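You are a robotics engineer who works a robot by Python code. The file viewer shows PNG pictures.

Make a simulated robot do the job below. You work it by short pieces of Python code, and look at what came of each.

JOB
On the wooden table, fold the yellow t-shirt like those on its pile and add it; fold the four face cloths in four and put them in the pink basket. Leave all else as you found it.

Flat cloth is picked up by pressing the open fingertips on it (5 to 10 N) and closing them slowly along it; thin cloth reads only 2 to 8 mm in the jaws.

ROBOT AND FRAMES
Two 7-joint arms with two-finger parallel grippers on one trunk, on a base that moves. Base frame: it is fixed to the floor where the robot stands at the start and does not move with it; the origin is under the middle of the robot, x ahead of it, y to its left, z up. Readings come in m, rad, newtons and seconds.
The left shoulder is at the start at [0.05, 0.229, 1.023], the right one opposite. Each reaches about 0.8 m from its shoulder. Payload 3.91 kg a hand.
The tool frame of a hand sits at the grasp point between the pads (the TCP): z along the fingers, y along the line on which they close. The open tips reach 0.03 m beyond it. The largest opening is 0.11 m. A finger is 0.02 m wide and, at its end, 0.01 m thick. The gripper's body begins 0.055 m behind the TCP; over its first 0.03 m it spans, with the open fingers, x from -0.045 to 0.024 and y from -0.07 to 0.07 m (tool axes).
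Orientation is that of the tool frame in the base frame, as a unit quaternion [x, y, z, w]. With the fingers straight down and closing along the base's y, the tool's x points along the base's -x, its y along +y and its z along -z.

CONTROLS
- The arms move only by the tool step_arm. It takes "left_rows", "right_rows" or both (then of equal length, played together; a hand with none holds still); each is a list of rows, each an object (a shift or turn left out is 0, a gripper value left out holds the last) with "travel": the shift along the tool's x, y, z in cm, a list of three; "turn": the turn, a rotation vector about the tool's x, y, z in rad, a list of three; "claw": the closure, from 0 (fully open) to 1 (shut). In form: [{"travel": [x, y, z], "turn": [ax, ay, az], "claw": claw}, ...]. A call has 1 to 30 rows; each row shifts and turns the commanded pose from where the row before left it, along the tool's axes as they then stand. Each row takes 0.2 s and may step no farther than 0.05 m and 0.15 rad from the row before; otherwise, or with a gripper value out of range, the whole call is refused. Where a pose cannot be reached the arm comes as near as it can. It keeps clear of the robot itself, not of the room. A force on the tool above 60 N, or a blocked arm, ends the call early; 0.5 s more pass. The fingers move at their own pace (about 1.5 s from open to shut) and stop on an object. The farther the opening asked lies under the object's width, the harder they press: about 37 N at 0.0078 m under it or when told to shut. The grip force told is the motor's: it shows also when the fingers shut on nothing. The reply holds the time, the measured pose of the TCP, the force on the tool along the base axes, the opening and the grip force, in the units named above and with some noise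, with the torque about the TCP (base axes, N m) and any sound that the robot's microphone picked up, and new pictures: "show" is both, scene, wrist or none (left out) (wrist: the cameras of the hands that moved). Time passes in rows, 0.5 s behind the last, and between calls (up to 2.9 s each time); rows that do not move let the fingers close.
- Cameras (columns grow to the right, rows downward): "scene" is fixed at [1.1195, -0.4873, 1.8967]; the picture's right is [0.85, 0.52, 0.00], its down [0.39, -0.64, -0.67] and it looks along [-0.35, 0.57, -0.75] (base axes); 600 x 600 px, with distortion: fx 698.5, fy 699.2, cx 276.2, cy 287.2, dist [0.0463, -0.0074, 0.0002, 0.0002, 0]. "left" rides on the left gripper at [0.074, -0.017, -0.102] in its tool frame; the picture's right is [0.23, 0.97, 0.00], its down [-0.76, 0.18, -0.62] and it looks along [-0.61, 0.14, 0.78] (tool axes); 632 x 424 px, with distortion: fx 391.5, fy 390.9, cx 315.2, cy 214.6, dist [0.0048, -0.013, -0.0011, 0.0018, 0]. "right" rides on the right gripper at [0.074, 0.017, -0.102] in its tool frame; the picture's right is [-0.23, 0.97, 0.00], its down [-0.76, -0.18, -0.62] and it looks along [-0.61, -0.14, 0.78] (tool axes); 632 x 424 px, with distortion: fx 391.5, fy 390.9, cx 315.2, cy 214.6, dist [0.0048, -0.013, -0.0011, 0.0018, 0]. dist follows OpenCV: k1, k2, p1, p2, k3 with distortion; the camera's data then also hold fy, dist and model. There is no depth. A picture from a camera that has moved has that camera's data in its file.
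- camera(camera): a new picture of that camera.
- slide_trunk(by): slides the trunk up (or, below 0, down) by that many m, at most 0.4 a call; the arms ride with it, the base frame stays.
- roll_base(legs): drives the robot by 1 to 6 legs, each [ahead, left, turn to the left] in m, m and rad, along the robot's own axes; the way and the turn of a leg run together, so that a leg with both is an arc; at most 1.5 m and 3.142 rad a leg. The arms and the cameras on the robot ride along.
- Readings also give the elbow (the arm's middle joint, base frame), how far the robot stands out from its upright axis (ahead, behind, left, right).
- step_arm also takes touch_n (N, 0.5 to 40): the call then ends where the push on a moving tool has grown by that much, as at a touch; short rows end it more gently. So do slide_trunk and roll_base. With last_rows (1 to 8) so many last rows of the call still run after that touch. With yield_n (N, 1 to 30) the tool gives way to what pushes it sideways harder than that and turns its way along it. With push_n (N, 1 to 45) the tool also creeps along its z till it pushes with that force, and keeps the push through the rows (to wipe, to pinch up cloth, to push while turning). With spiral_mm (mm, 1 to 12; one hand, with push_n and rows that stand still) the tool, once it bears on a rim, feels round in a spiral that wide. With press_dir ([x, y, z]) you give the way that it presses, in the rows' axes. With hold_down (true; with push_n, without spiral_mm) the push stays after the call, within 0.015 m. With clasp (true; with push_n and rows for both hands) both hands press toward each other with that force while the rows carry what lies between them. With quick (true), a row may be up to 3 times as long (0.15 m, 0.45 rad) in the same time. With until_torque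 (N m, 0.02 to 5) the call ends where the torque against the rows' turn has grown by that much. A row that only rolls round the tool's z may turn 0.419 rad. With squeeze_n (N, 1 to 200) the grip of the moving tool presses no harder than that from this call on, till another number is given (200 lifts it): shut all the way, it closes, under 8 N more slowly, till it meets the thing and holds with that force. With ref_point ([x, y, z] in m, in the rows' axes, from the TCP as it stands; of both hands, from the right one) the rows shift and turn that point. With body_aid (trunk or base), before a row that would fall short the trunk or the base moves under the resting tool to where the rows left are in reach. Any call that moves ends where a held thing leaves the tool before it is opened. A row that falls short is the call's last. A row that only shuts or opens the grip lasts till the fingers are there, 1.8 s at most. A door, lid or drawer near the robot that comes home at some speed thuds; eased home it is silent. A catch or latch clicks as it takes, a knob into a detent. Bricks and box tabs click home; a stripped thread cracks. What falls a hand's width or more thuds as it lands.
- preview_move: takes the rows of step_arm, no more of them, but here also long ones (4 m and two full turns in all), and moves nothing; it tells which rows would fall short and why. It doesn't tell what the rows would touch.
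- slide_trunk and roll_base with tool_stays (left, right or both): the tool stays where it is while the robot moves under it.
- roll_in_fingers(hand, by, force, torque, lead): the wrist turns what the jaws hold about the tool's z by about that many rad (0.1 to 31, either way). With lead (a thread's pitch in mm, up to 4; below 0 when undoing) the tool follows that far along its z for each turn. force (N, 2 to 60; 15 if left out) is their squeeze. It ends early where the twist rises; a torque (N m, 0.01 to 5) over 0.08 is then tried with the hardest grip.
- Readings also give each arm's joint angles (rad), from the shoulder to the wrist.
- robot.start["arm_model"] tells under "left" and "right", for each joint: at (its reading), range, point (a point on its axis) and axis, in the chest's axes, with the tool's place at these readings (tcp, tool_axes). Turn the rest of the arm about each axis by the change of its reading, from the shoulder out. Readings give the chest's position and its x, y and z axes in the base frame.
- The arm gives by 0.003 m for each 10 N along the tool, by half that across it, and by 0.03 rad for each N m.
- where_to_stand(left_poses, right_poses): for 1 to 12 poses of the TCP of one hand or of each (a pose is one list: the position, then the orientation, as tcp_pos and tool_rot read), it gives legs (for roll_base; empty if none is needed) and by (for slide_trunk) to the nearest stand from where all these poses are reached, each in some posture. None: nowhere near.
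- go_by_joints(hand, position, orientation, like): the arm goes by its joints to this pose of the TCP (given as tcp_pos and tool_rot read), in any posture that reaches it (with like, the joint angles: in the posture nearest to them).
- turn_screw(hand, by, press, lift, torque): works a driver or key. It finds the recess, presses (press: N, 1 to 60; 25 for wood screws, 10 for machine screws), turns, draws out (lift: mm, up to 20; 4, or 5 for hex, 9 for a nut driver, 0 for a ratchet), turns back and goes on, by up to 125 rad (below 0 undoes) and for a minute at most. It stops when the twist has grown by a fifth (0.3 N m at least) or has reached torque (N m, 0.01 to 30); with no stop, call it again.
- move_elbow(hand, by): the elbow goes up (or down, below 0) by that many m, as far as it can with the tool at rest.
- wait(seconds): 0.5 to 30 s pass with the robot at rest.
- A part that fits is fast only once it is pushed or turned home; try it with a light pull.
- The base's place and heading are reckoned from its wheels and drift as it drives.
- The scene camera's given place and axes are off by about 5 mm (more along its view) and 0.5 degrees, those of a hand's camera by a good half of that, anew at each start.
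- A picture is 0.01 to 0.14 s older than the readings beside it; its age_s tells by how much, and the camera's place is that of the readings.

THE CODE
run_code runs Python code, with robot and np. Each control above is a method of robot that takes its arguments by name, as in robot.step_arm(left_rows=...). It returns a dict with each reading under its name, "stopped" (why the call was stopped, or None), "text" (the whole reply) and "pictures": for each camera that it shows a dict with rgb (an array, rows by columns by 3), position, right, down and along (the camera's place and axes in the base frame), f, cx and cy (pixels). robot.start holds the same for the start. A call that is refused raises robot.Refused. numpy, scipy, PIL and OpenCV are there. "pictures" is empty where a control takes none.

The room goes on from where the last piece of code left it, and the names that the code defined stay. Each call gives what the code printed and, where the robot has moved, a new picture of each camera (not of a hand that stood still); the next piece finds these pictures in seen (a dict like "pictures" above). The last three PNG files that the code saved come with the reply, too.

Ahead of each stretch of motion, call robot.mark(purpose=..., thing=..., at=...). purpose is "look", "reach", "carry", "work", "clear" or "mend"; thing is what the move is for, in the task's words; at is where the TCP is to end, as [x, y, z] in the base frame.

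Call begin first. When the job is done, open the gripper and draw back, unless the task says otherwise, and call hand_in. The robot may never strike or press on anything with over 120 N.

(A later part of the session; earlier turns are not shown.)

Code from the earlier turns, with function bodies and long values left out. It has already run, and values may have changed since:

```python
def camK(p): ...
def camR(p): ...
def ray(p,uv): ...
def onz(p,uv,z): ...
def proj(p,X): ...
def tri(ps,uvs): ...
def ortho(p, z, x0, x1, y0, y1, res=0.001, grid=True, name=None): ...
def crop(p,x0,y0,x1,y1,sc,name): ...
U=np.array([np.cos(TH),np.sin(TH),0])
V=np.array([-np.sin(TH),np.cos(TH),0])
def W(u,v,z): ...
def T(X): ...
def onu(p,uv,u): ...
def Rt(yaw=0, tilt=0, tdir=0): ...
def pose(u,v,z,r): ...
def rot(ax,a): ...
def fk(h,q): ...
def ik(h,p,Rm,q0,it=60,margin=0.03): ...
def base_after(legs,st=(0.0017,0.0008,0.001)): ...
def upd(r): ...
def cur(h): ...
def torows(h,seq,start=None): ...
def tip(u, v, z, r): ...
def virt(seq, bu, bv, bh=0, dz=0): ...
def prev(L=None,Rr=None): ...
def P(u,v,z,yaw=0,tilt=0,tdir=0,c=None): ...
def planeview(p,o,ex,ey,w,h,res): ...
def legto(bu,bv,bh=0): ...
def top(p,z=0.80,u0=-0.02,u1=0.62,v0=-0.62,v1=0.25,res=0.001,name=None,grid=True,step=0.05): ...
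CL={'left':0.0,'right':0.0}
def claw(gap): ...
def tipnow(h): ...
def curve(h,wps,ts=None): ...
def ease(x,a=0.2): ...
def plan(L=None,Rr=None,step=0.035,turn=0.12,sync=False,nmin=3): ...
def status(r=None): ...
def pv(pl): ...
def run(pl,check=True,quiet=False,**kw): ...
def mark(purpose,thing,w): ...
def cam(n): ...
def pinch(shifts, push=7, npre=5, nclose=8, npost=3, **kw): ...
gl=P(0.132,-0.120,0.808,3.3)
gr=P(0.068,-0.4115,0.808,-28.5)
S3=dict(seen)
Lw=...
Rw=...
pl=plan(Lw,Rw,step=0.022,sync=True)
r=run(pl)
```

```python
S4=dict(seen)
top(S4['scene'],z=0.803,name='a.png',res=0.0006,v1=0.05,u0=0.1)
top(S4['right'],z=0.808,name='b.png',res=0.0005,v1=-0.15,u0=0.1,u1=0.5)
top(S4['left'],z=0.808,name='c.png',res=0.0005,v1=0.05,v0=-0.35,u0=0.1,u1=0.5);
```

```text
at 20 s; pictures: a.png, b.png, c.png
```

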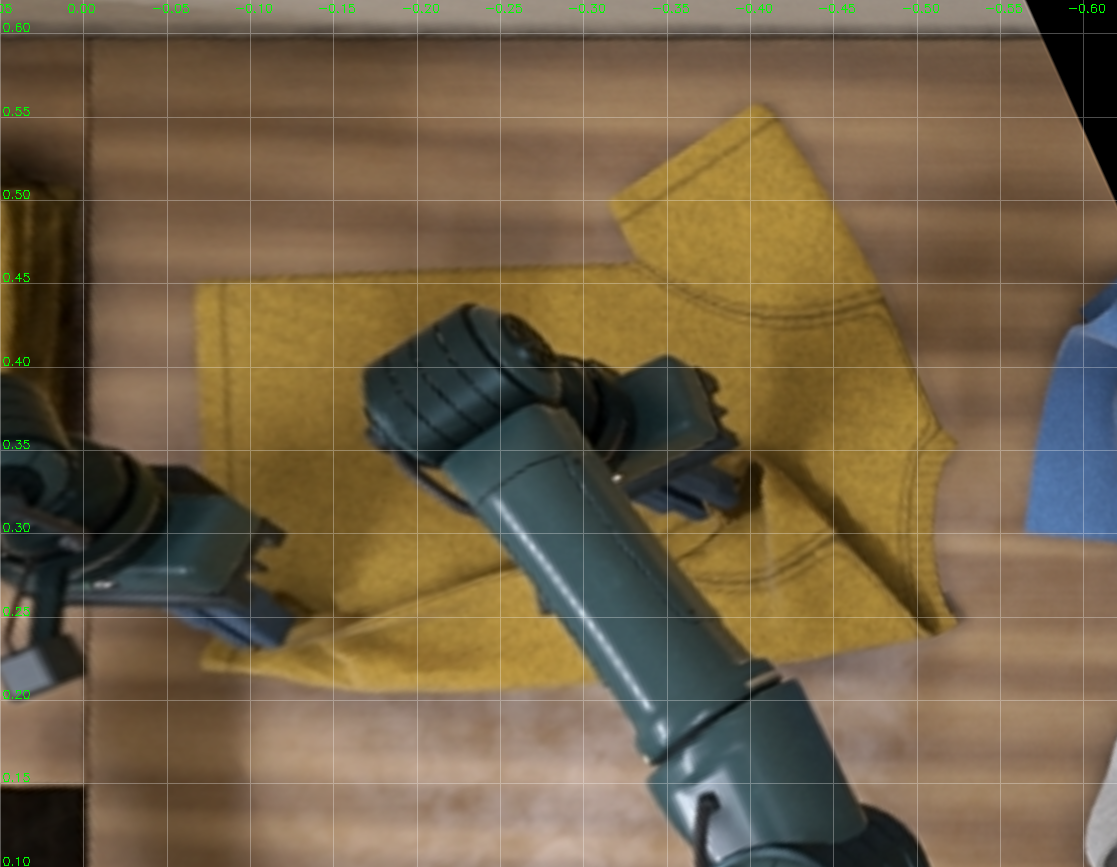

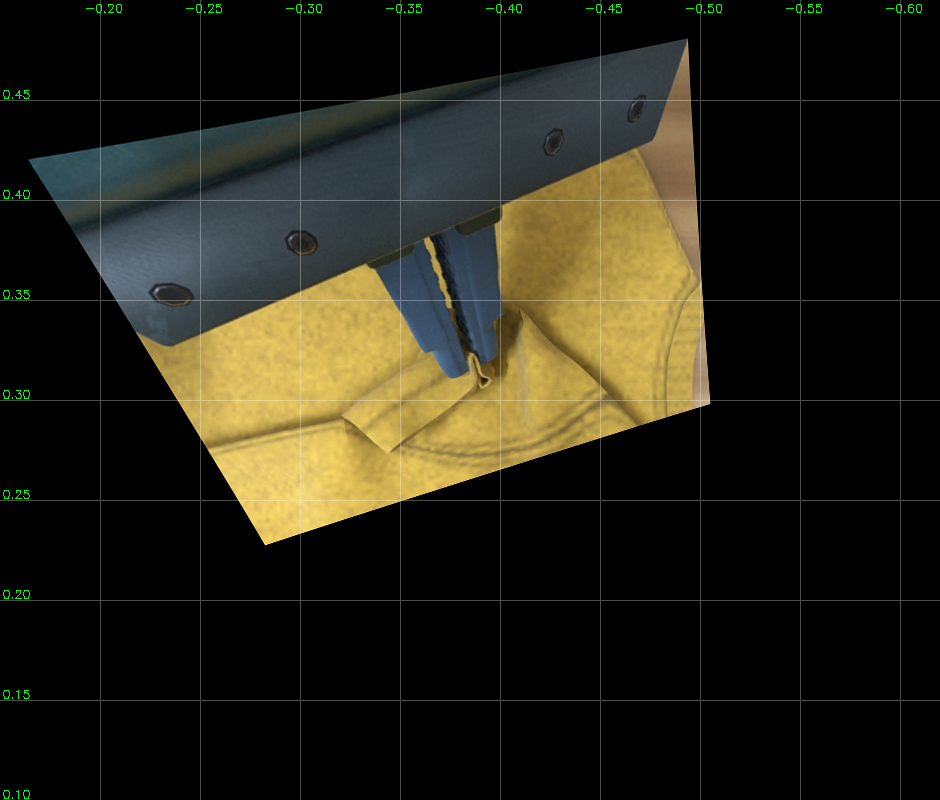

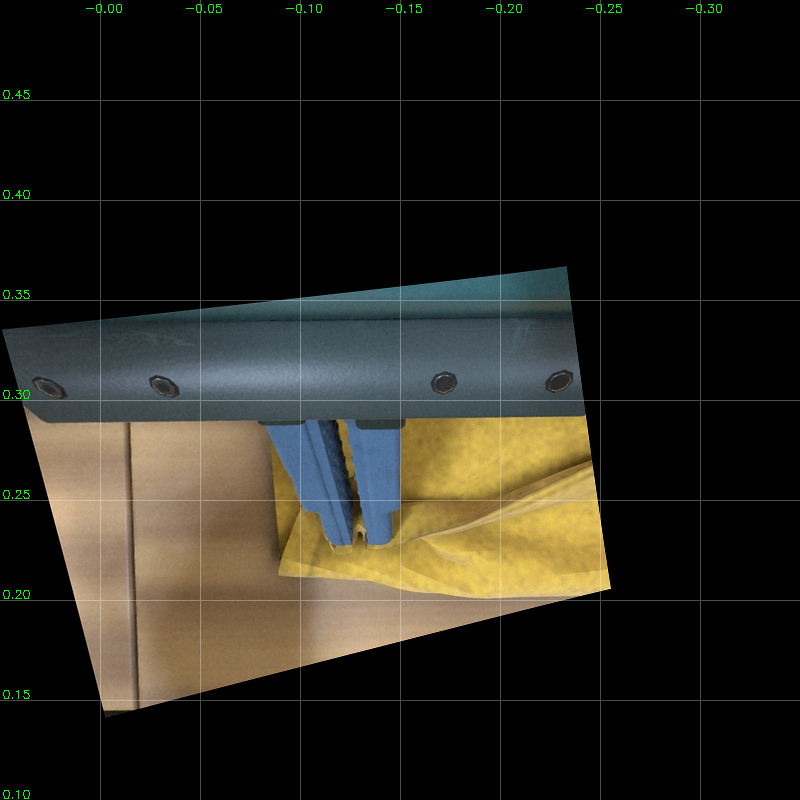

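```python
Lw=[P(0.225,-0.128,0.832,0,35,180),P(0.212,-0.126,0.838,0,35,180),P(0.228,-0.124,0.828,0,38,180)]
Rw=[P(0.275,-0.392,0.865,24,24,180),P(0.225,-0.396,0.885,18,26,180),P(0.283,-0.394,0.855,22,28,180)]
pl=plan(Lw,Rw,step=0.022,sync=True);print(len(pl['left']))
mark('work','yellow t-shirt',Rw[-1])
r=run(pl)
top(cam('scene'),z=0.803,name='a.png',res=0.0006,v1=0.05,u0=0.1);
```

```text
14
left tip [ 0.2278 -0.124   0.8272] F [-0.1, -0.3, 0.5] gap 0.0056 grip 4.6 q [1.67, 0.47, -1.83, 1.25, -0.96, 1.89, -2.35] elb [0.14 0.07 1.05]
right tip [ 0.2829 -0.3937  0.8555] F [0.0, 0.3, -0.1] gap 0.0046 grip 4.7 q [1.67, 0.27, -1.67, 1.02, -1.11, 1.92, -2.73] elb [ 0.15 -0.58  1.05]
t 22.9 stopped: None
  > left joints allow a turn about the tool's z of: [0.698, -5.585]
  > right joints allow a turn about the tool's z of: [5.934, -0.175]
at 23 s; pictures: scene, right, left, a.png
```

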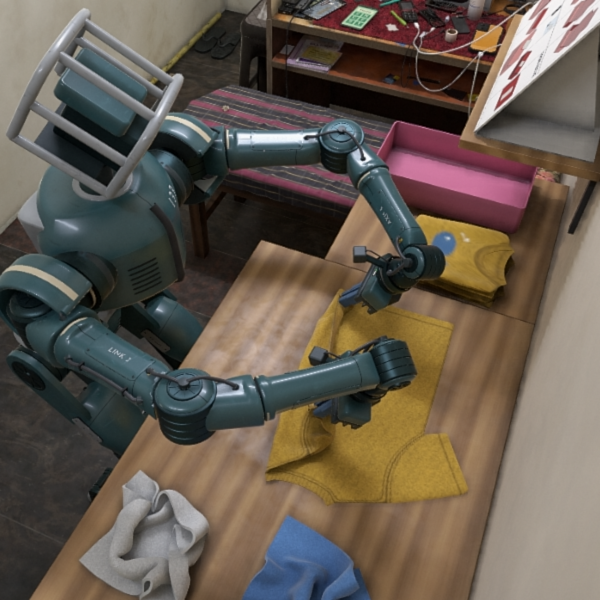

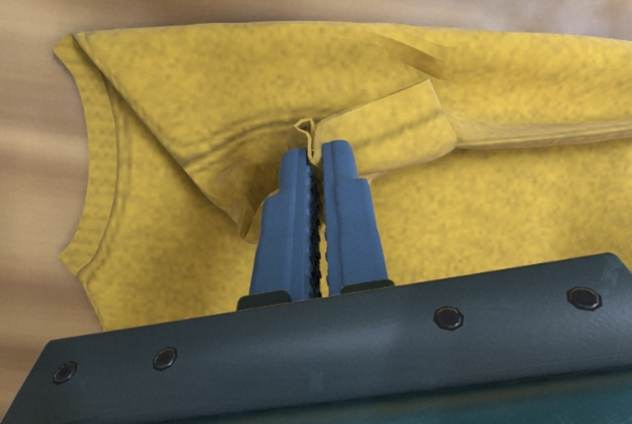

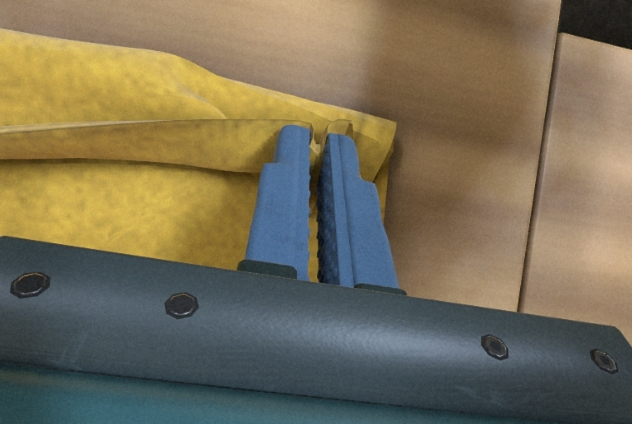

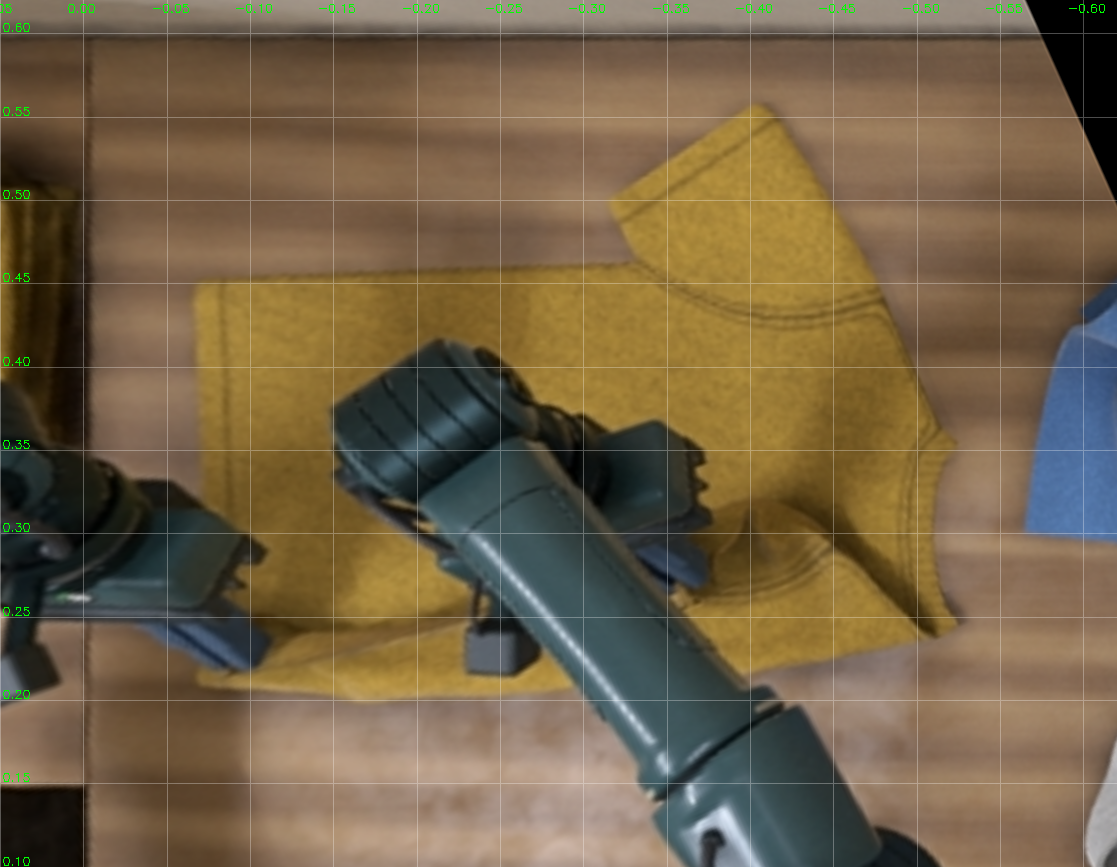

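```python
Lw=[P(0.205,-0.128,0.85,0,25,180),P(0.180,-0.131,0.852,0,15,180),P(0.172,-0.132,0.84,0,15,180),P(0.195,-0.131,0.845,0,28,180),P(0.226,-0.129,0.826,0,38,180)]
Rw=[P(0.225,-0.40,0.925,10,20,180),P(0.15,-0.408,0.925,-8,10,180),P(0.135,-0.408,0.89,-10,10,180),P(0.21,-0.408,0.90,5,20,180),P(0.293,-0.408,0.84,18,28,180)]
pl=plan(Lw,Rw,step=0.025,sync=True);print(len(pl['left']))
mark('mend','yellow t-shirt',Rw[-1])
r=run(pl)
top(cam('scene'),z=0.803,name='a.png',res=0.0006,v1=0.05,u0=0.1);
```

```text
28
left tip [ 0.2261 -0.129   0.8263] F [0.1, -0.3, 0.4] gap 0.0056 grip 4.7 q [1.67, 0.46, -1.82, 1.26, -0.96, 1.88, -2.33] elb [0.14 0.06 1.05]
right tip [ 0.2934 -0.408   0.8401] F [0.0, 0.6, -0.2] gap 0.0046 grip 4.9 q [1.68, 0.28, -1.75, 0.98, -1.08, 1.88, -2.73] elb [ 0.15 -0.58  1.05]
t 28.8 stopped: None
  > left joints allow a turn about the tool's z of: [0.698, -5.585]
  > right joints allow a turn about the tool's z of: [5.934, -0.175]
at 29 s; pictures: scene, right, left, a.png
```

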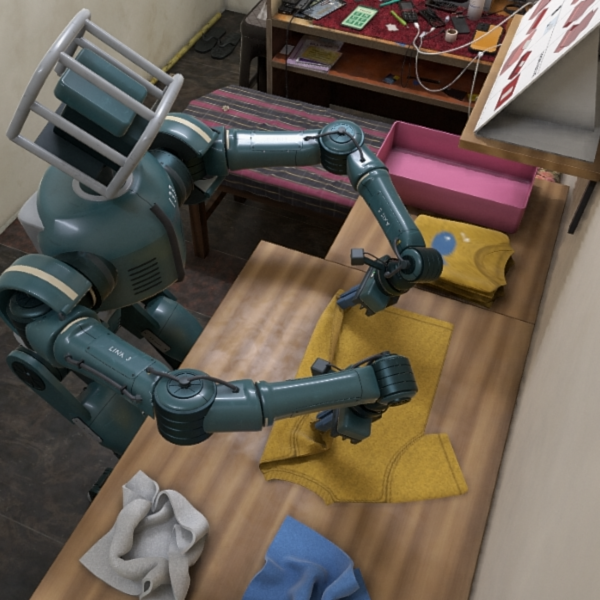

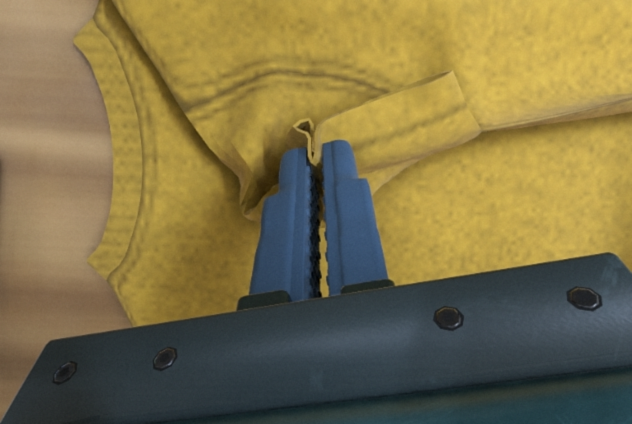

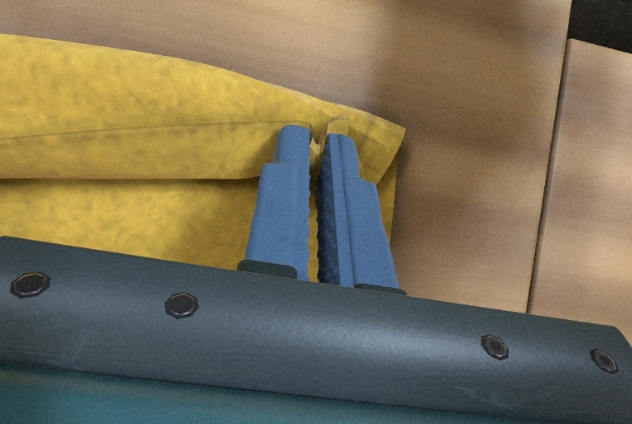

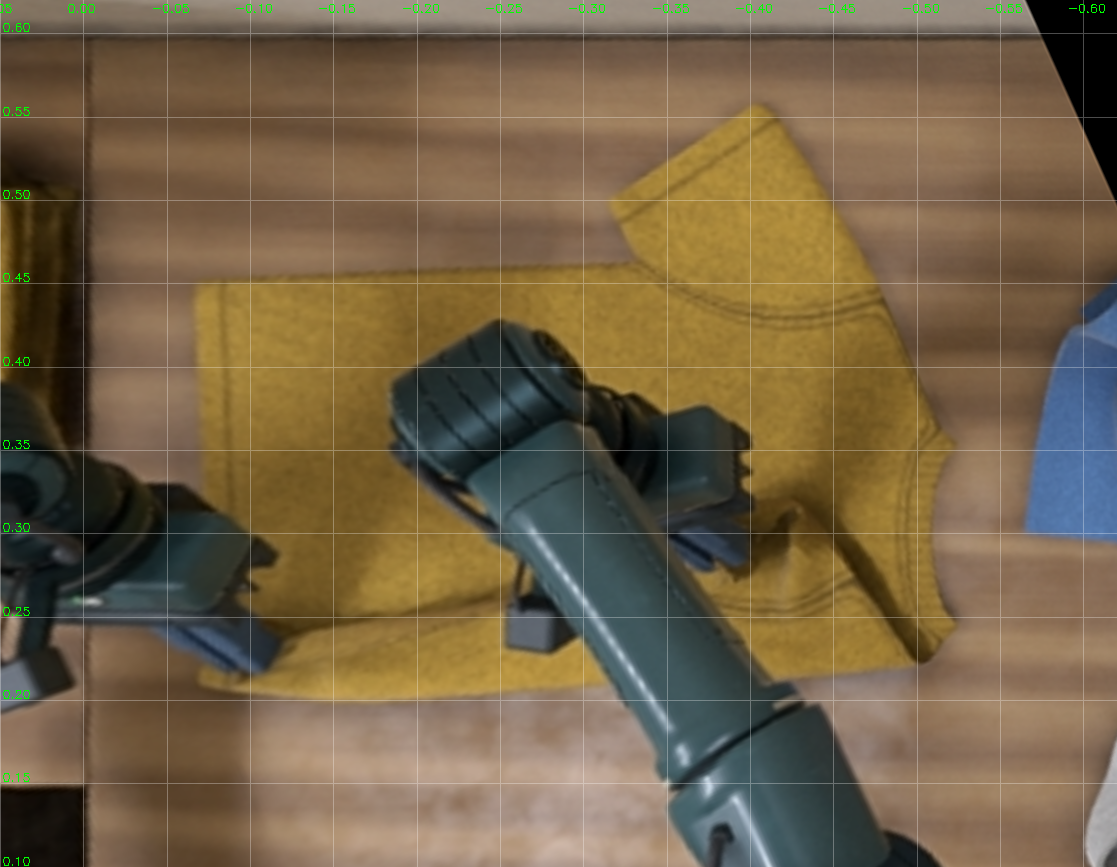

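```python
def hold(h,c=None):
    p,r=cur(h);return (p,r,c)
def cat(*pls):
    return {h:sum([list(p[h]) for p in pls],[]) for h in pls[0]}
c=claw(0.028)
Lw=[P(0.227,-0.124,0.826,0,38,180,c=claw(0.016)),P(0.232,-0.118,0.824,0,38,180,c=c),P(0.245,-0.114,0.821,0,36,180,c=c),P(0.262,-0.113,0.820,0,34,180,c=c),P(0.28,-0.112,0.820,0,31,180,c=c),P(0.298,-0.112,0.822,0,27,180,c=c),P(0.315,-0.11,0.832,0,21,180,c=c),P(0.33,-0.108,0.85,0,14,180,c=c),P(0.335,-0.106,0.865,0,8,180,c=c)]
Rw=[P(0.295,-0.411,0.838,18,28,180,c=claw(0.016)),P(0.301,-0.414,0.832,18,27,180,c=c),P(0.316,-0.412,0.824,18,24,180,c=c),P(0.334,-0.408,0.819,18,21,180,c=c),P(0.353,-0.403,0.818,18,17,180,c=c),P(0.372,-0.398,0.820,18,12,180,c=c),P(0.39,-0.394,0.83,18,6,180,c=c),P(0.40,-0.392,0.85,17,0,180,c=c),P(0.405,-0.39,0.865,16,5,0,c=c)]
mark('clear','yellow t-shirt',Rw[-1])
r=run({'left':Lw,'right':Rw})
top(cam('scene'),z=0.803,name='a.png',res=0.0006,v1=0.05,u0=0.1);
```

```text
left tip [ 0.3355 -0.1061  0.8659] F [-0.2, 0.1, -0.1] gap 0.0275 grip 0.0 q [1.83, 0.49, -1.82, 1.23, -1.23, 1.64, -2.44] elb [0.12 0.07 1.09]
right tip [ 0.405  -0.3896  0.8648] F [0.2, -0.3, 0.2] gap 0.0275 grip 0.1 q [1.8, 0.25, -1.81, 1.01, -1.35, 1.47, -2.7] elb [ 0.15 -0.57  1.09]
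t 31.2 stopped: None
  > left joints allow a turn about the tool's z of: [0.524, -5.585]
  > right joints allow a turn about the tool's z of: [5.934, -0.175]
at 31 s; pictures: scene, right, left, a.png
```

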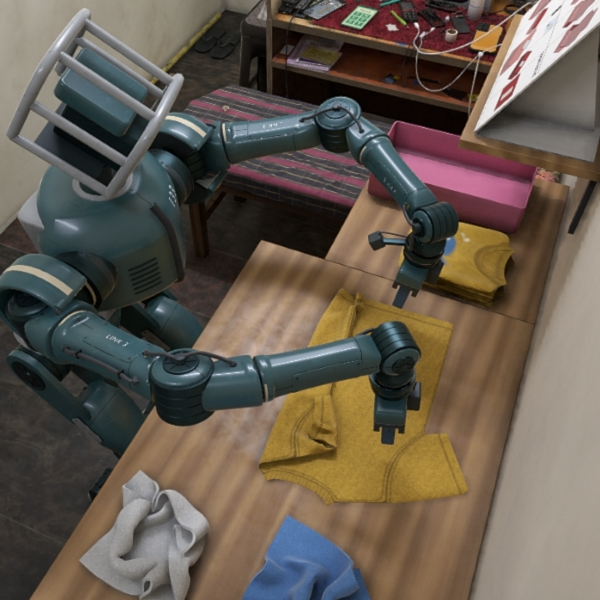

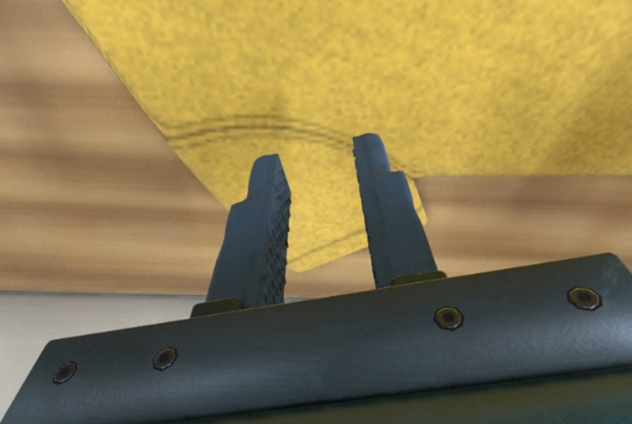

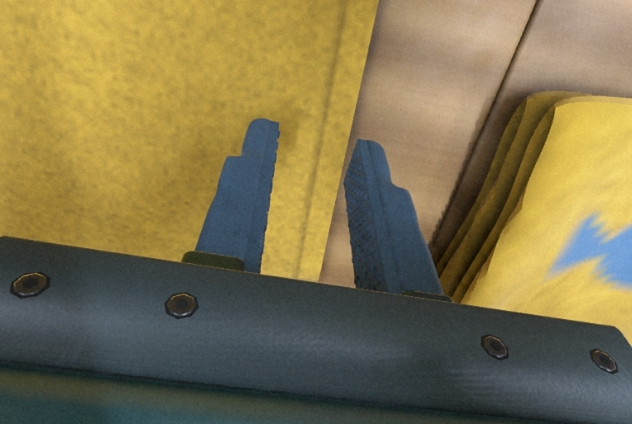

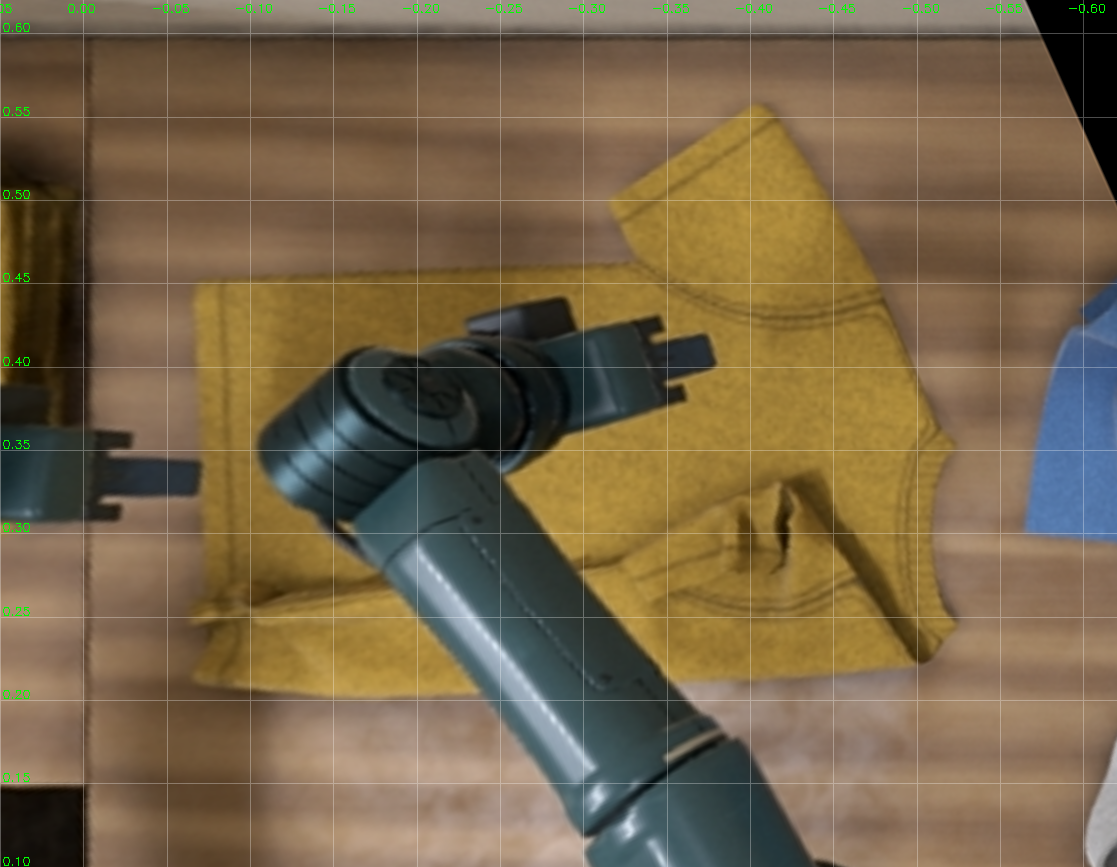

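```python
S5=dict(seen)
def avg(n,k=4):
    ps=[cam(n) for _ in range(k)];p=dict(ps[0]);p['rgb']=np.mean([q['rgb'] for q in ps],0).round().astype(np.uint8);return p
p=avg('scene')
crop(p,250,380,370,500,8,'a.png');crop(p,300,270,400,370,8,'b.png')
top(S5['left'],z=0.836,name='c.png',res=0.0005,v1=0.25,v0=-0.15,u0=0.2,u1=0.6);
```

```text
at 31 s; pictures: a.png, b.png, c.png
```

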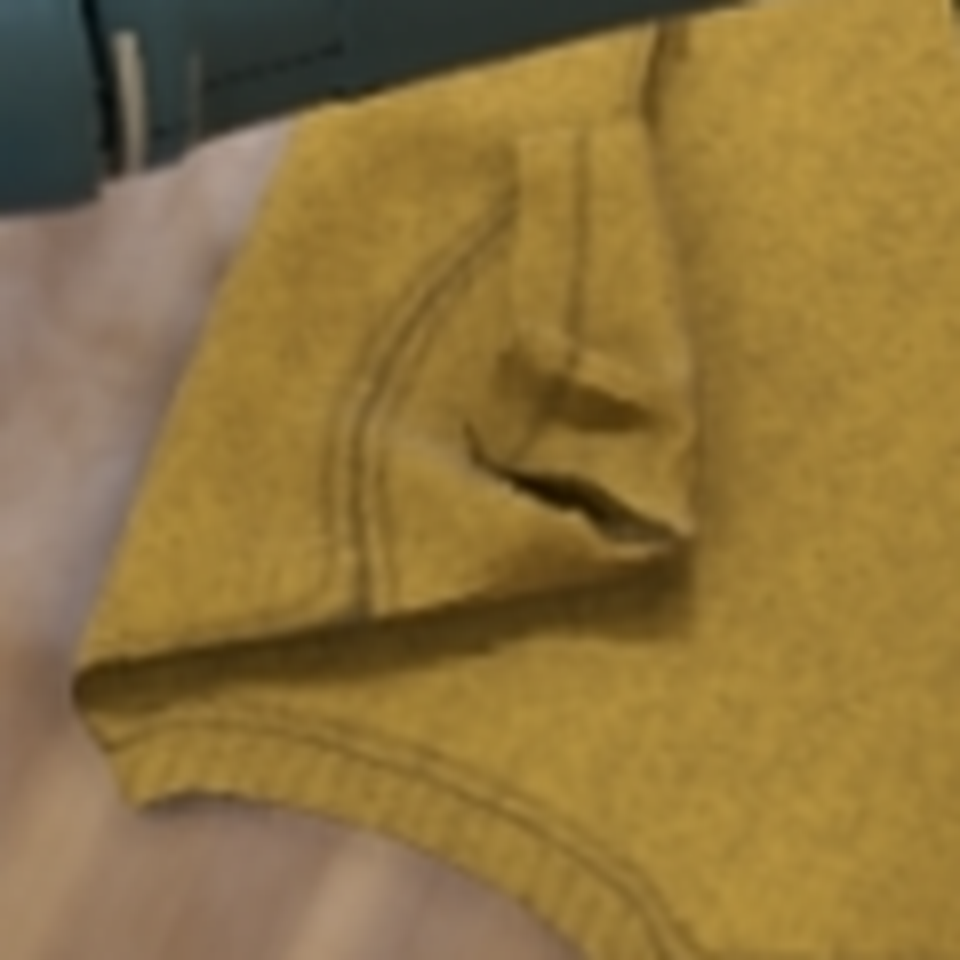

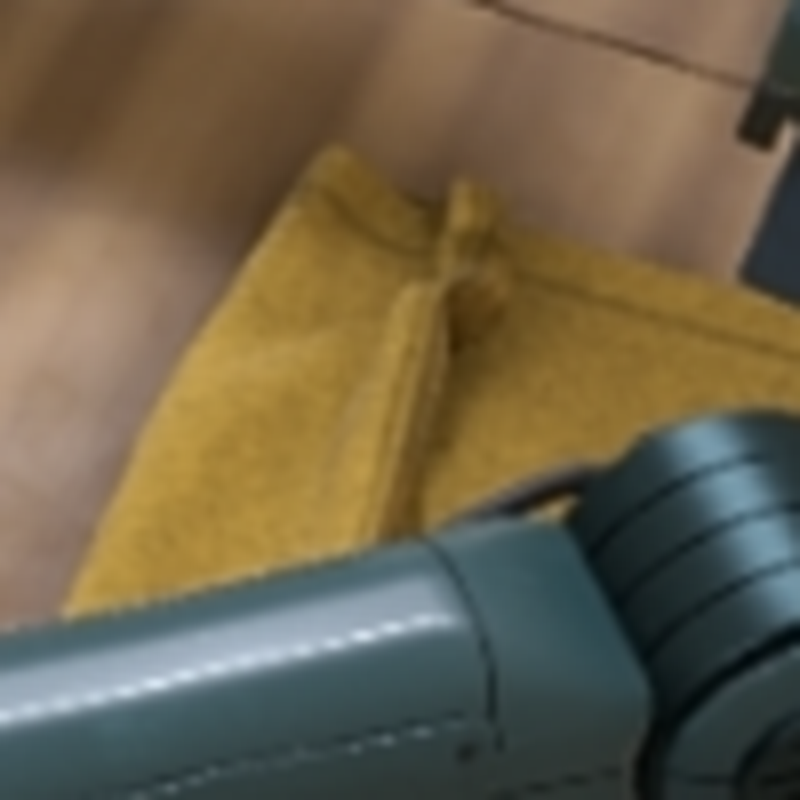

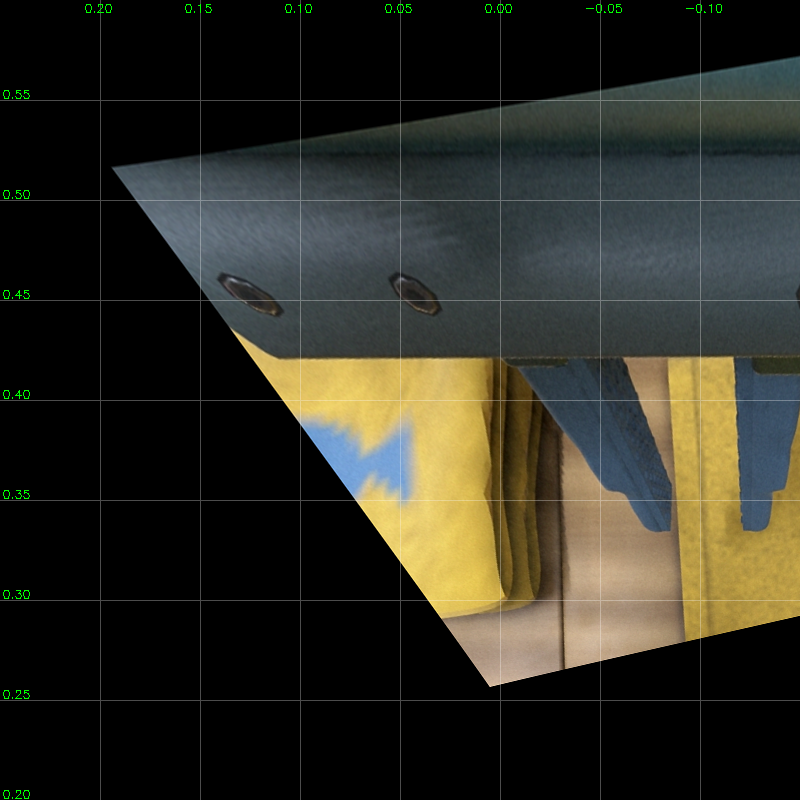

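```python
cl=claw(0.05);cr=claw(0.04)
Lw=[P(0.25,-0.122,0.85,0,0,c=cl),P(0.224,-0.125,0.828,0,0,c=cl),P(0.226,-0.125,0.812,0,0,c=cl)]
Rw=[P(0.28,-0.392,0.858,20,0,c=cr),P(0.248,-0.394,0.832,22,0,c=cr),P(0.25,-0.393,0.809,22,0,c=cr)]
mark('work','yellow t-shirt',Rw[-1])
r=run(plan(Lw,Rw,step=0.03,sync=True))
```

```text
left tip [ 0.2257 -0.1254  0.8114] F [-0.2, 0.0, 0.7] gap 0.0498 grip 0.0 q [1.85, 0.74, -1.88, 1.92, -1.42, 1.39, -2.0] elb [0.09 0.14 1.08]
right tip [ 0.2499 -0.3937  0.8088] F [0.1, -0.1, 0.0] gap 0.0386 grip 0.1 q [1.81, 0.54, -1.85, 1.76, -1.4, 1.38, -2.35] elb [ 0.12 -0.66  1.08]
t 33.6 stopped: None
  > left joints allow a turn about the tool's z of: [0.873, -5.236]
  > right joints allow a turn about the tool's z of: [5.585, -0.524]
at 34 s; pictures: scene, right, left
```

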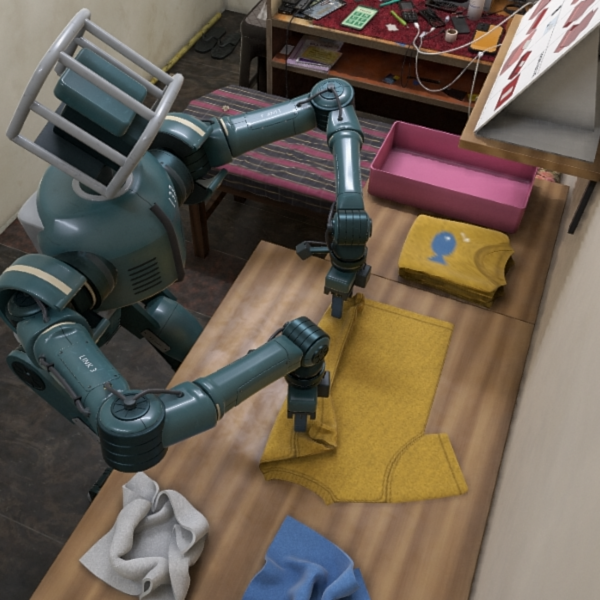

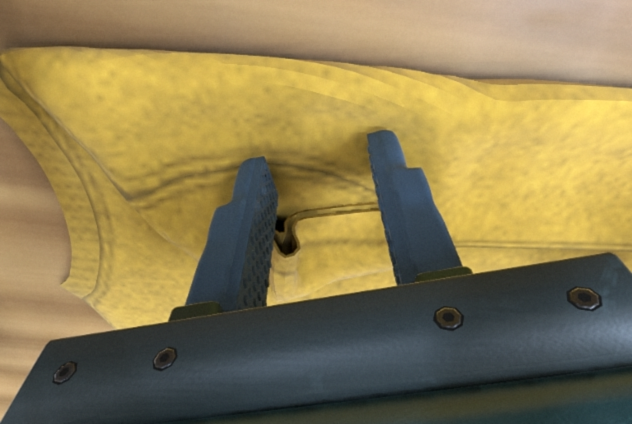

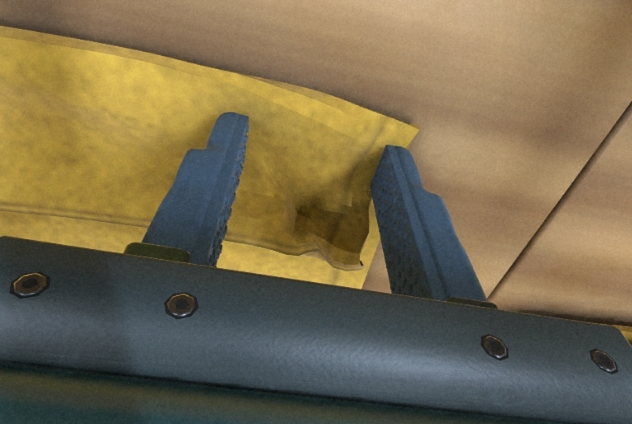

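```python
Lw=[P(0.245,-0.128,0.8135,0,0),P(0.275,-0.128,0.8125,0,0),P(0.295,-0.128,0.8135,0,0),P(0.31,-0.125,0.83,0,3)]
Rw=[P(0.285,-0.386,0.809,22,0),P(0.335,-0.375,0.809,20,0),P(0.38,-0.367,0.809,16,0),P(0.40,-0.366,0.83,12,5)]
mark('work','yellow t-shirt',Rw[-1])
r=run(plan(Lw,Rw,step=0.016,sync=True))
top(cam('scene'),z=0.803,name='a.png',res=0.0006,v1=0.05,u0=0.1);
```

```text
left tip [ 0.3096 -0.1246  0.8304] F [-0.4, 0.0, -0.2] gap 0.0498 grip 0.1 q [1.84, 0.61, -1.86, 1.61, -1.4, 1.4, -2.19] elb [0.11 0.11 1.09]
right tip [ 0.3997 -0.3653  0.83  ] F [0.0, -0.1, 0.1] gap 0.0386 grip 0.1 q [1.75, 0.2, -1.83, 1.01, -1.36, 1.42, -2.58] elb [ 0.15 -0.56  1.07]
t 37.3 stopped: None
  > left joints allow a turn about the tool's z of: [0.698, -5.411]
  > right joints allow a turn about the tool's z of: [5.76, -0.349]
at 37 s; pictures: scene, right, left, a.png
```

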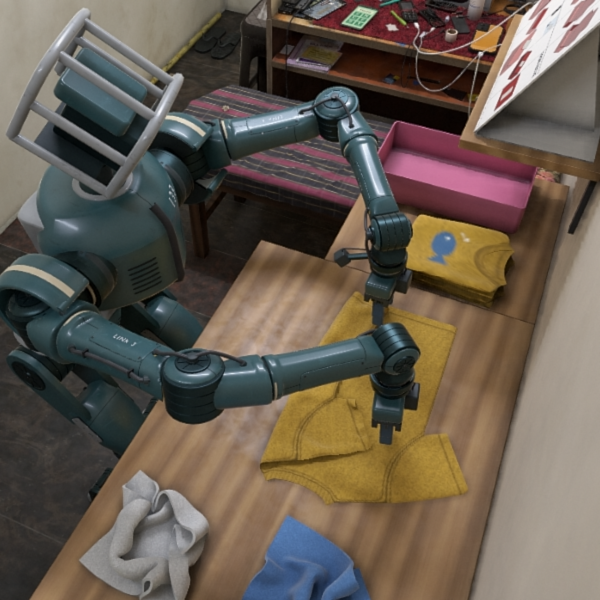

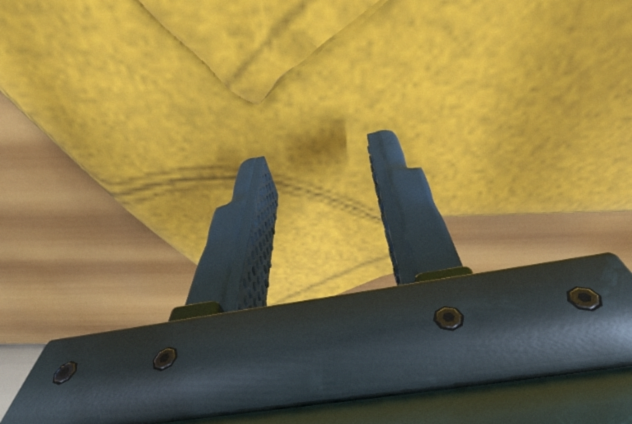

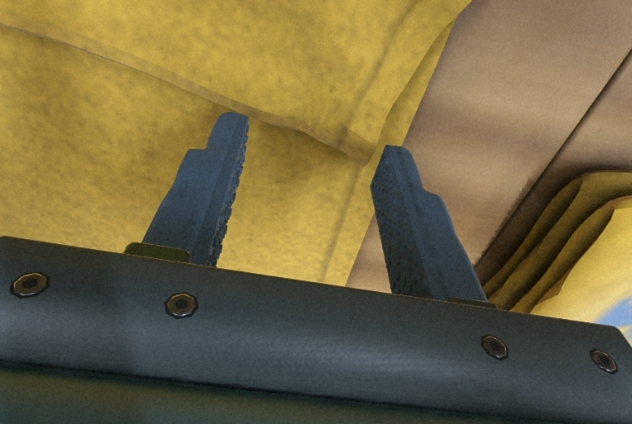

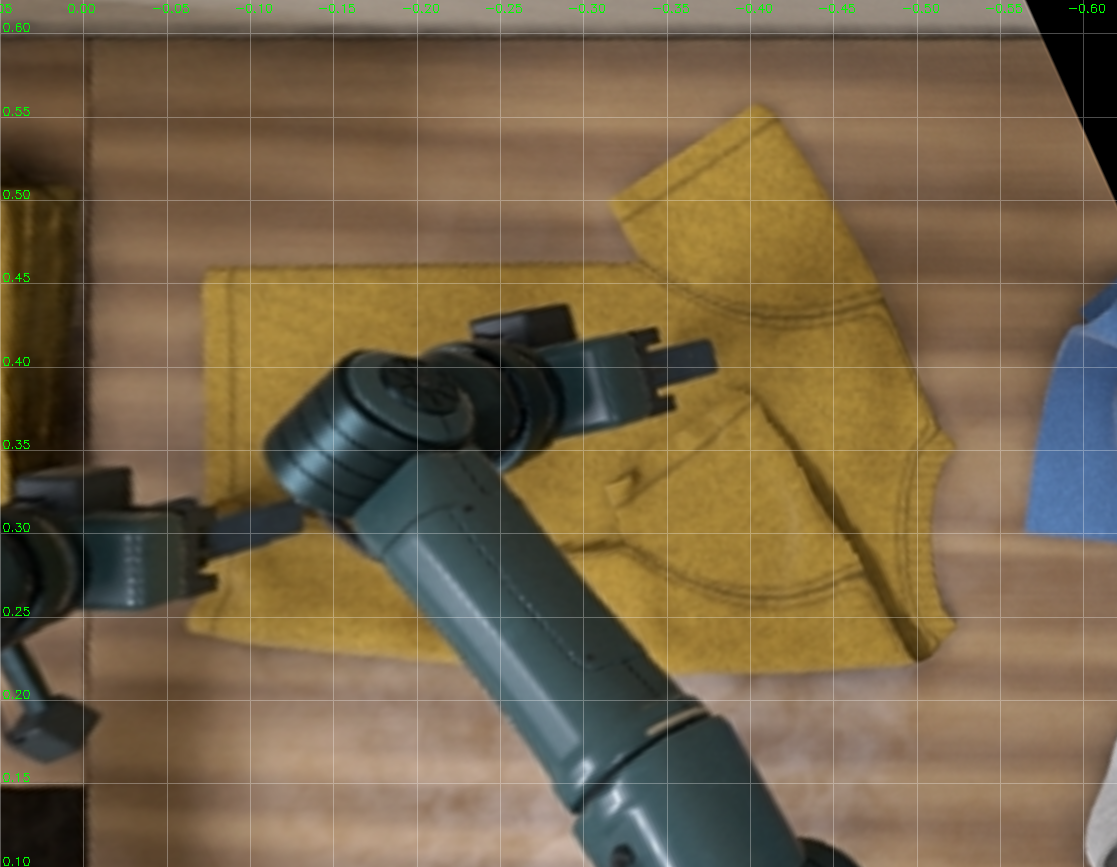

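```python
S6=dict(seen)
top(S6['left'],z=0.81,name='a.png',res=0.0003,v1=-0.02,v0=-0.3,u0=0.2,u1=0.42)
crop(avg('scene'),300,260,420,360,8,'b.png')
```

```text
at 37 s; pictures: a.png, b.png
```

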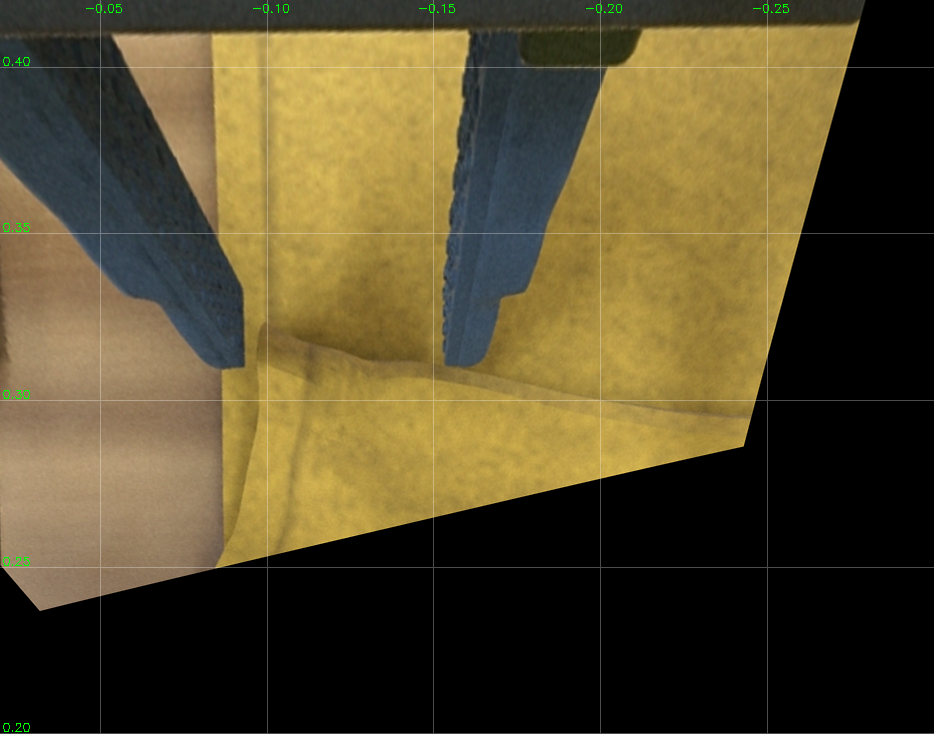

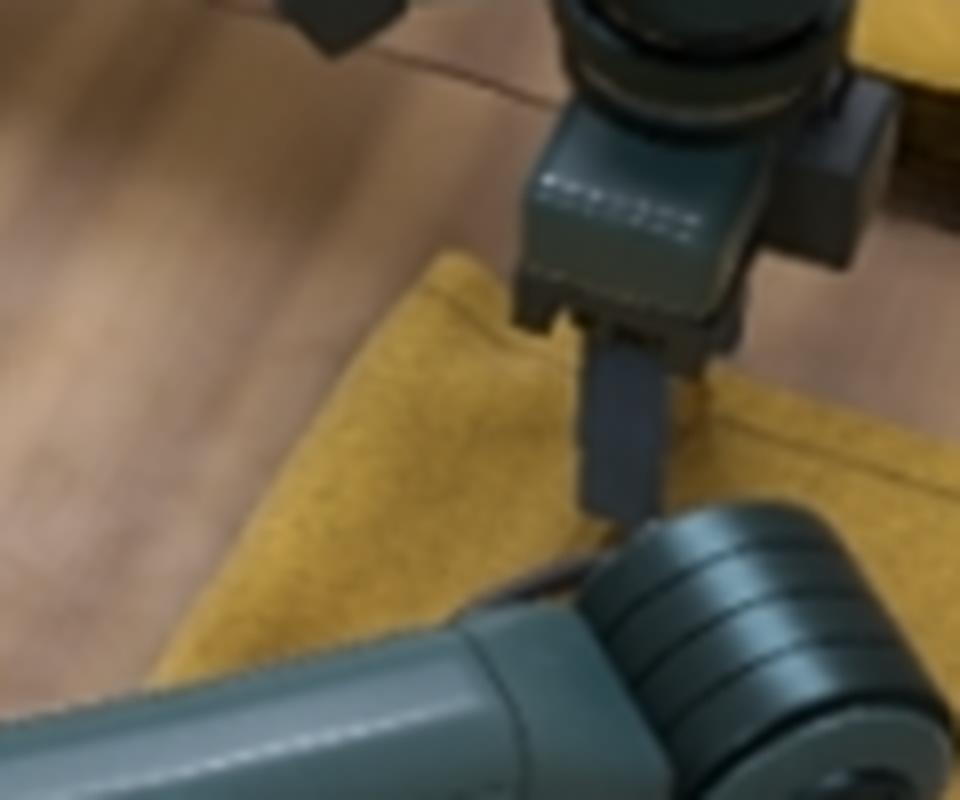

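```python
mark('mend','yellow t-shirt',P(0.238,-0.135,0.811))
r=run(plan([P(0.292,-0.135,0.822,0,0,c=claw(0.04)),P(0.287,-0.135,0.8105,0,0)],None,step=0.012))
```

```text
left tip [ 0.2875 -0.1359  0.8106] F [0.3, 0.2, 1.1] gap 0.0397 grip 0.1 q [1.8, 0.6, -1.87, 1.64, -1.39, 1.4, -2.14] elb [0.11 0.1  1.08]
right tip [ 0.3998 -0.3655  0.83  ] F [-0.1, -0.1, 0.1] gap 0.0386 grip 0.1 q [1.75, 0.2, -1.83, 1.01, -1.36, 1.42, -2.58] elb [ 0.15 -0.56  1.07]
t 38.3 stopped: None
  > left joints allow a turn about the tool's z of: [0.873, -5.411]
at 38 s; pictures: scene, left
```

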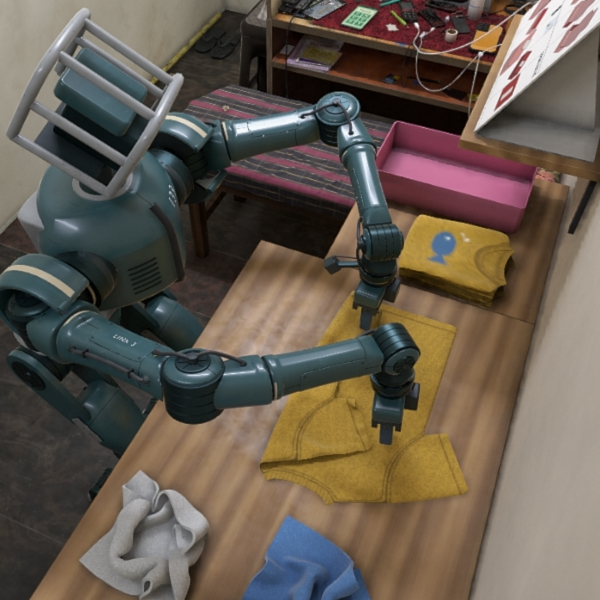

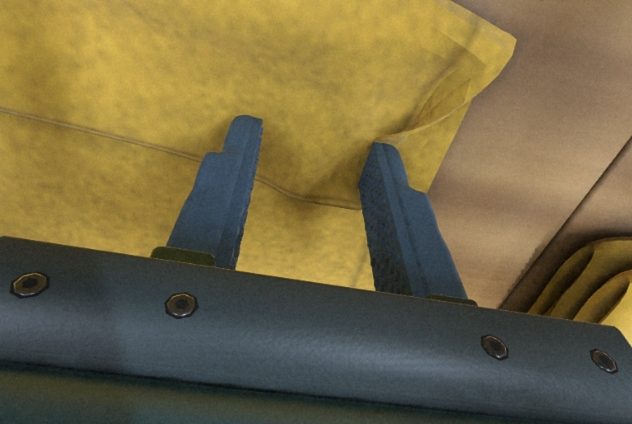

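```python
r=run(plan([P(0.283,-0.136,0.8128,0,0),P(0.262,-0.136,0.8135,0,0)],None,step=0.008))
top(cam('scene'),z=0.803,name='a.png',res=0.0006,v1=0.05,u0=0.1);
```

```text
left tip [ 0.2618 -0.1352  0.8132] F [0.0, 0.0, 0.2] gap 0.0397 grip 0.1 q [1.82, 0.65, -1.86, 1.77, -1.4, 1.4, -2.07] elb [0.1  0.12 1.08]
right tip [ 0.3997 -0.3655  0.83  ] F [0.0, -0.2, 0.1] gap 0.0386 grip 0.1 q [1.75, 0.2, -1.83, 1.01, -1.36, 1.42, -2.58] elb [ 0.15 -0.56  1.07]
t 39.5 stopped: None
  > left joints allow a turn about the tool's z of: [0.873, -5.236]
at 40 s; pictures: scene, left, a.png
```

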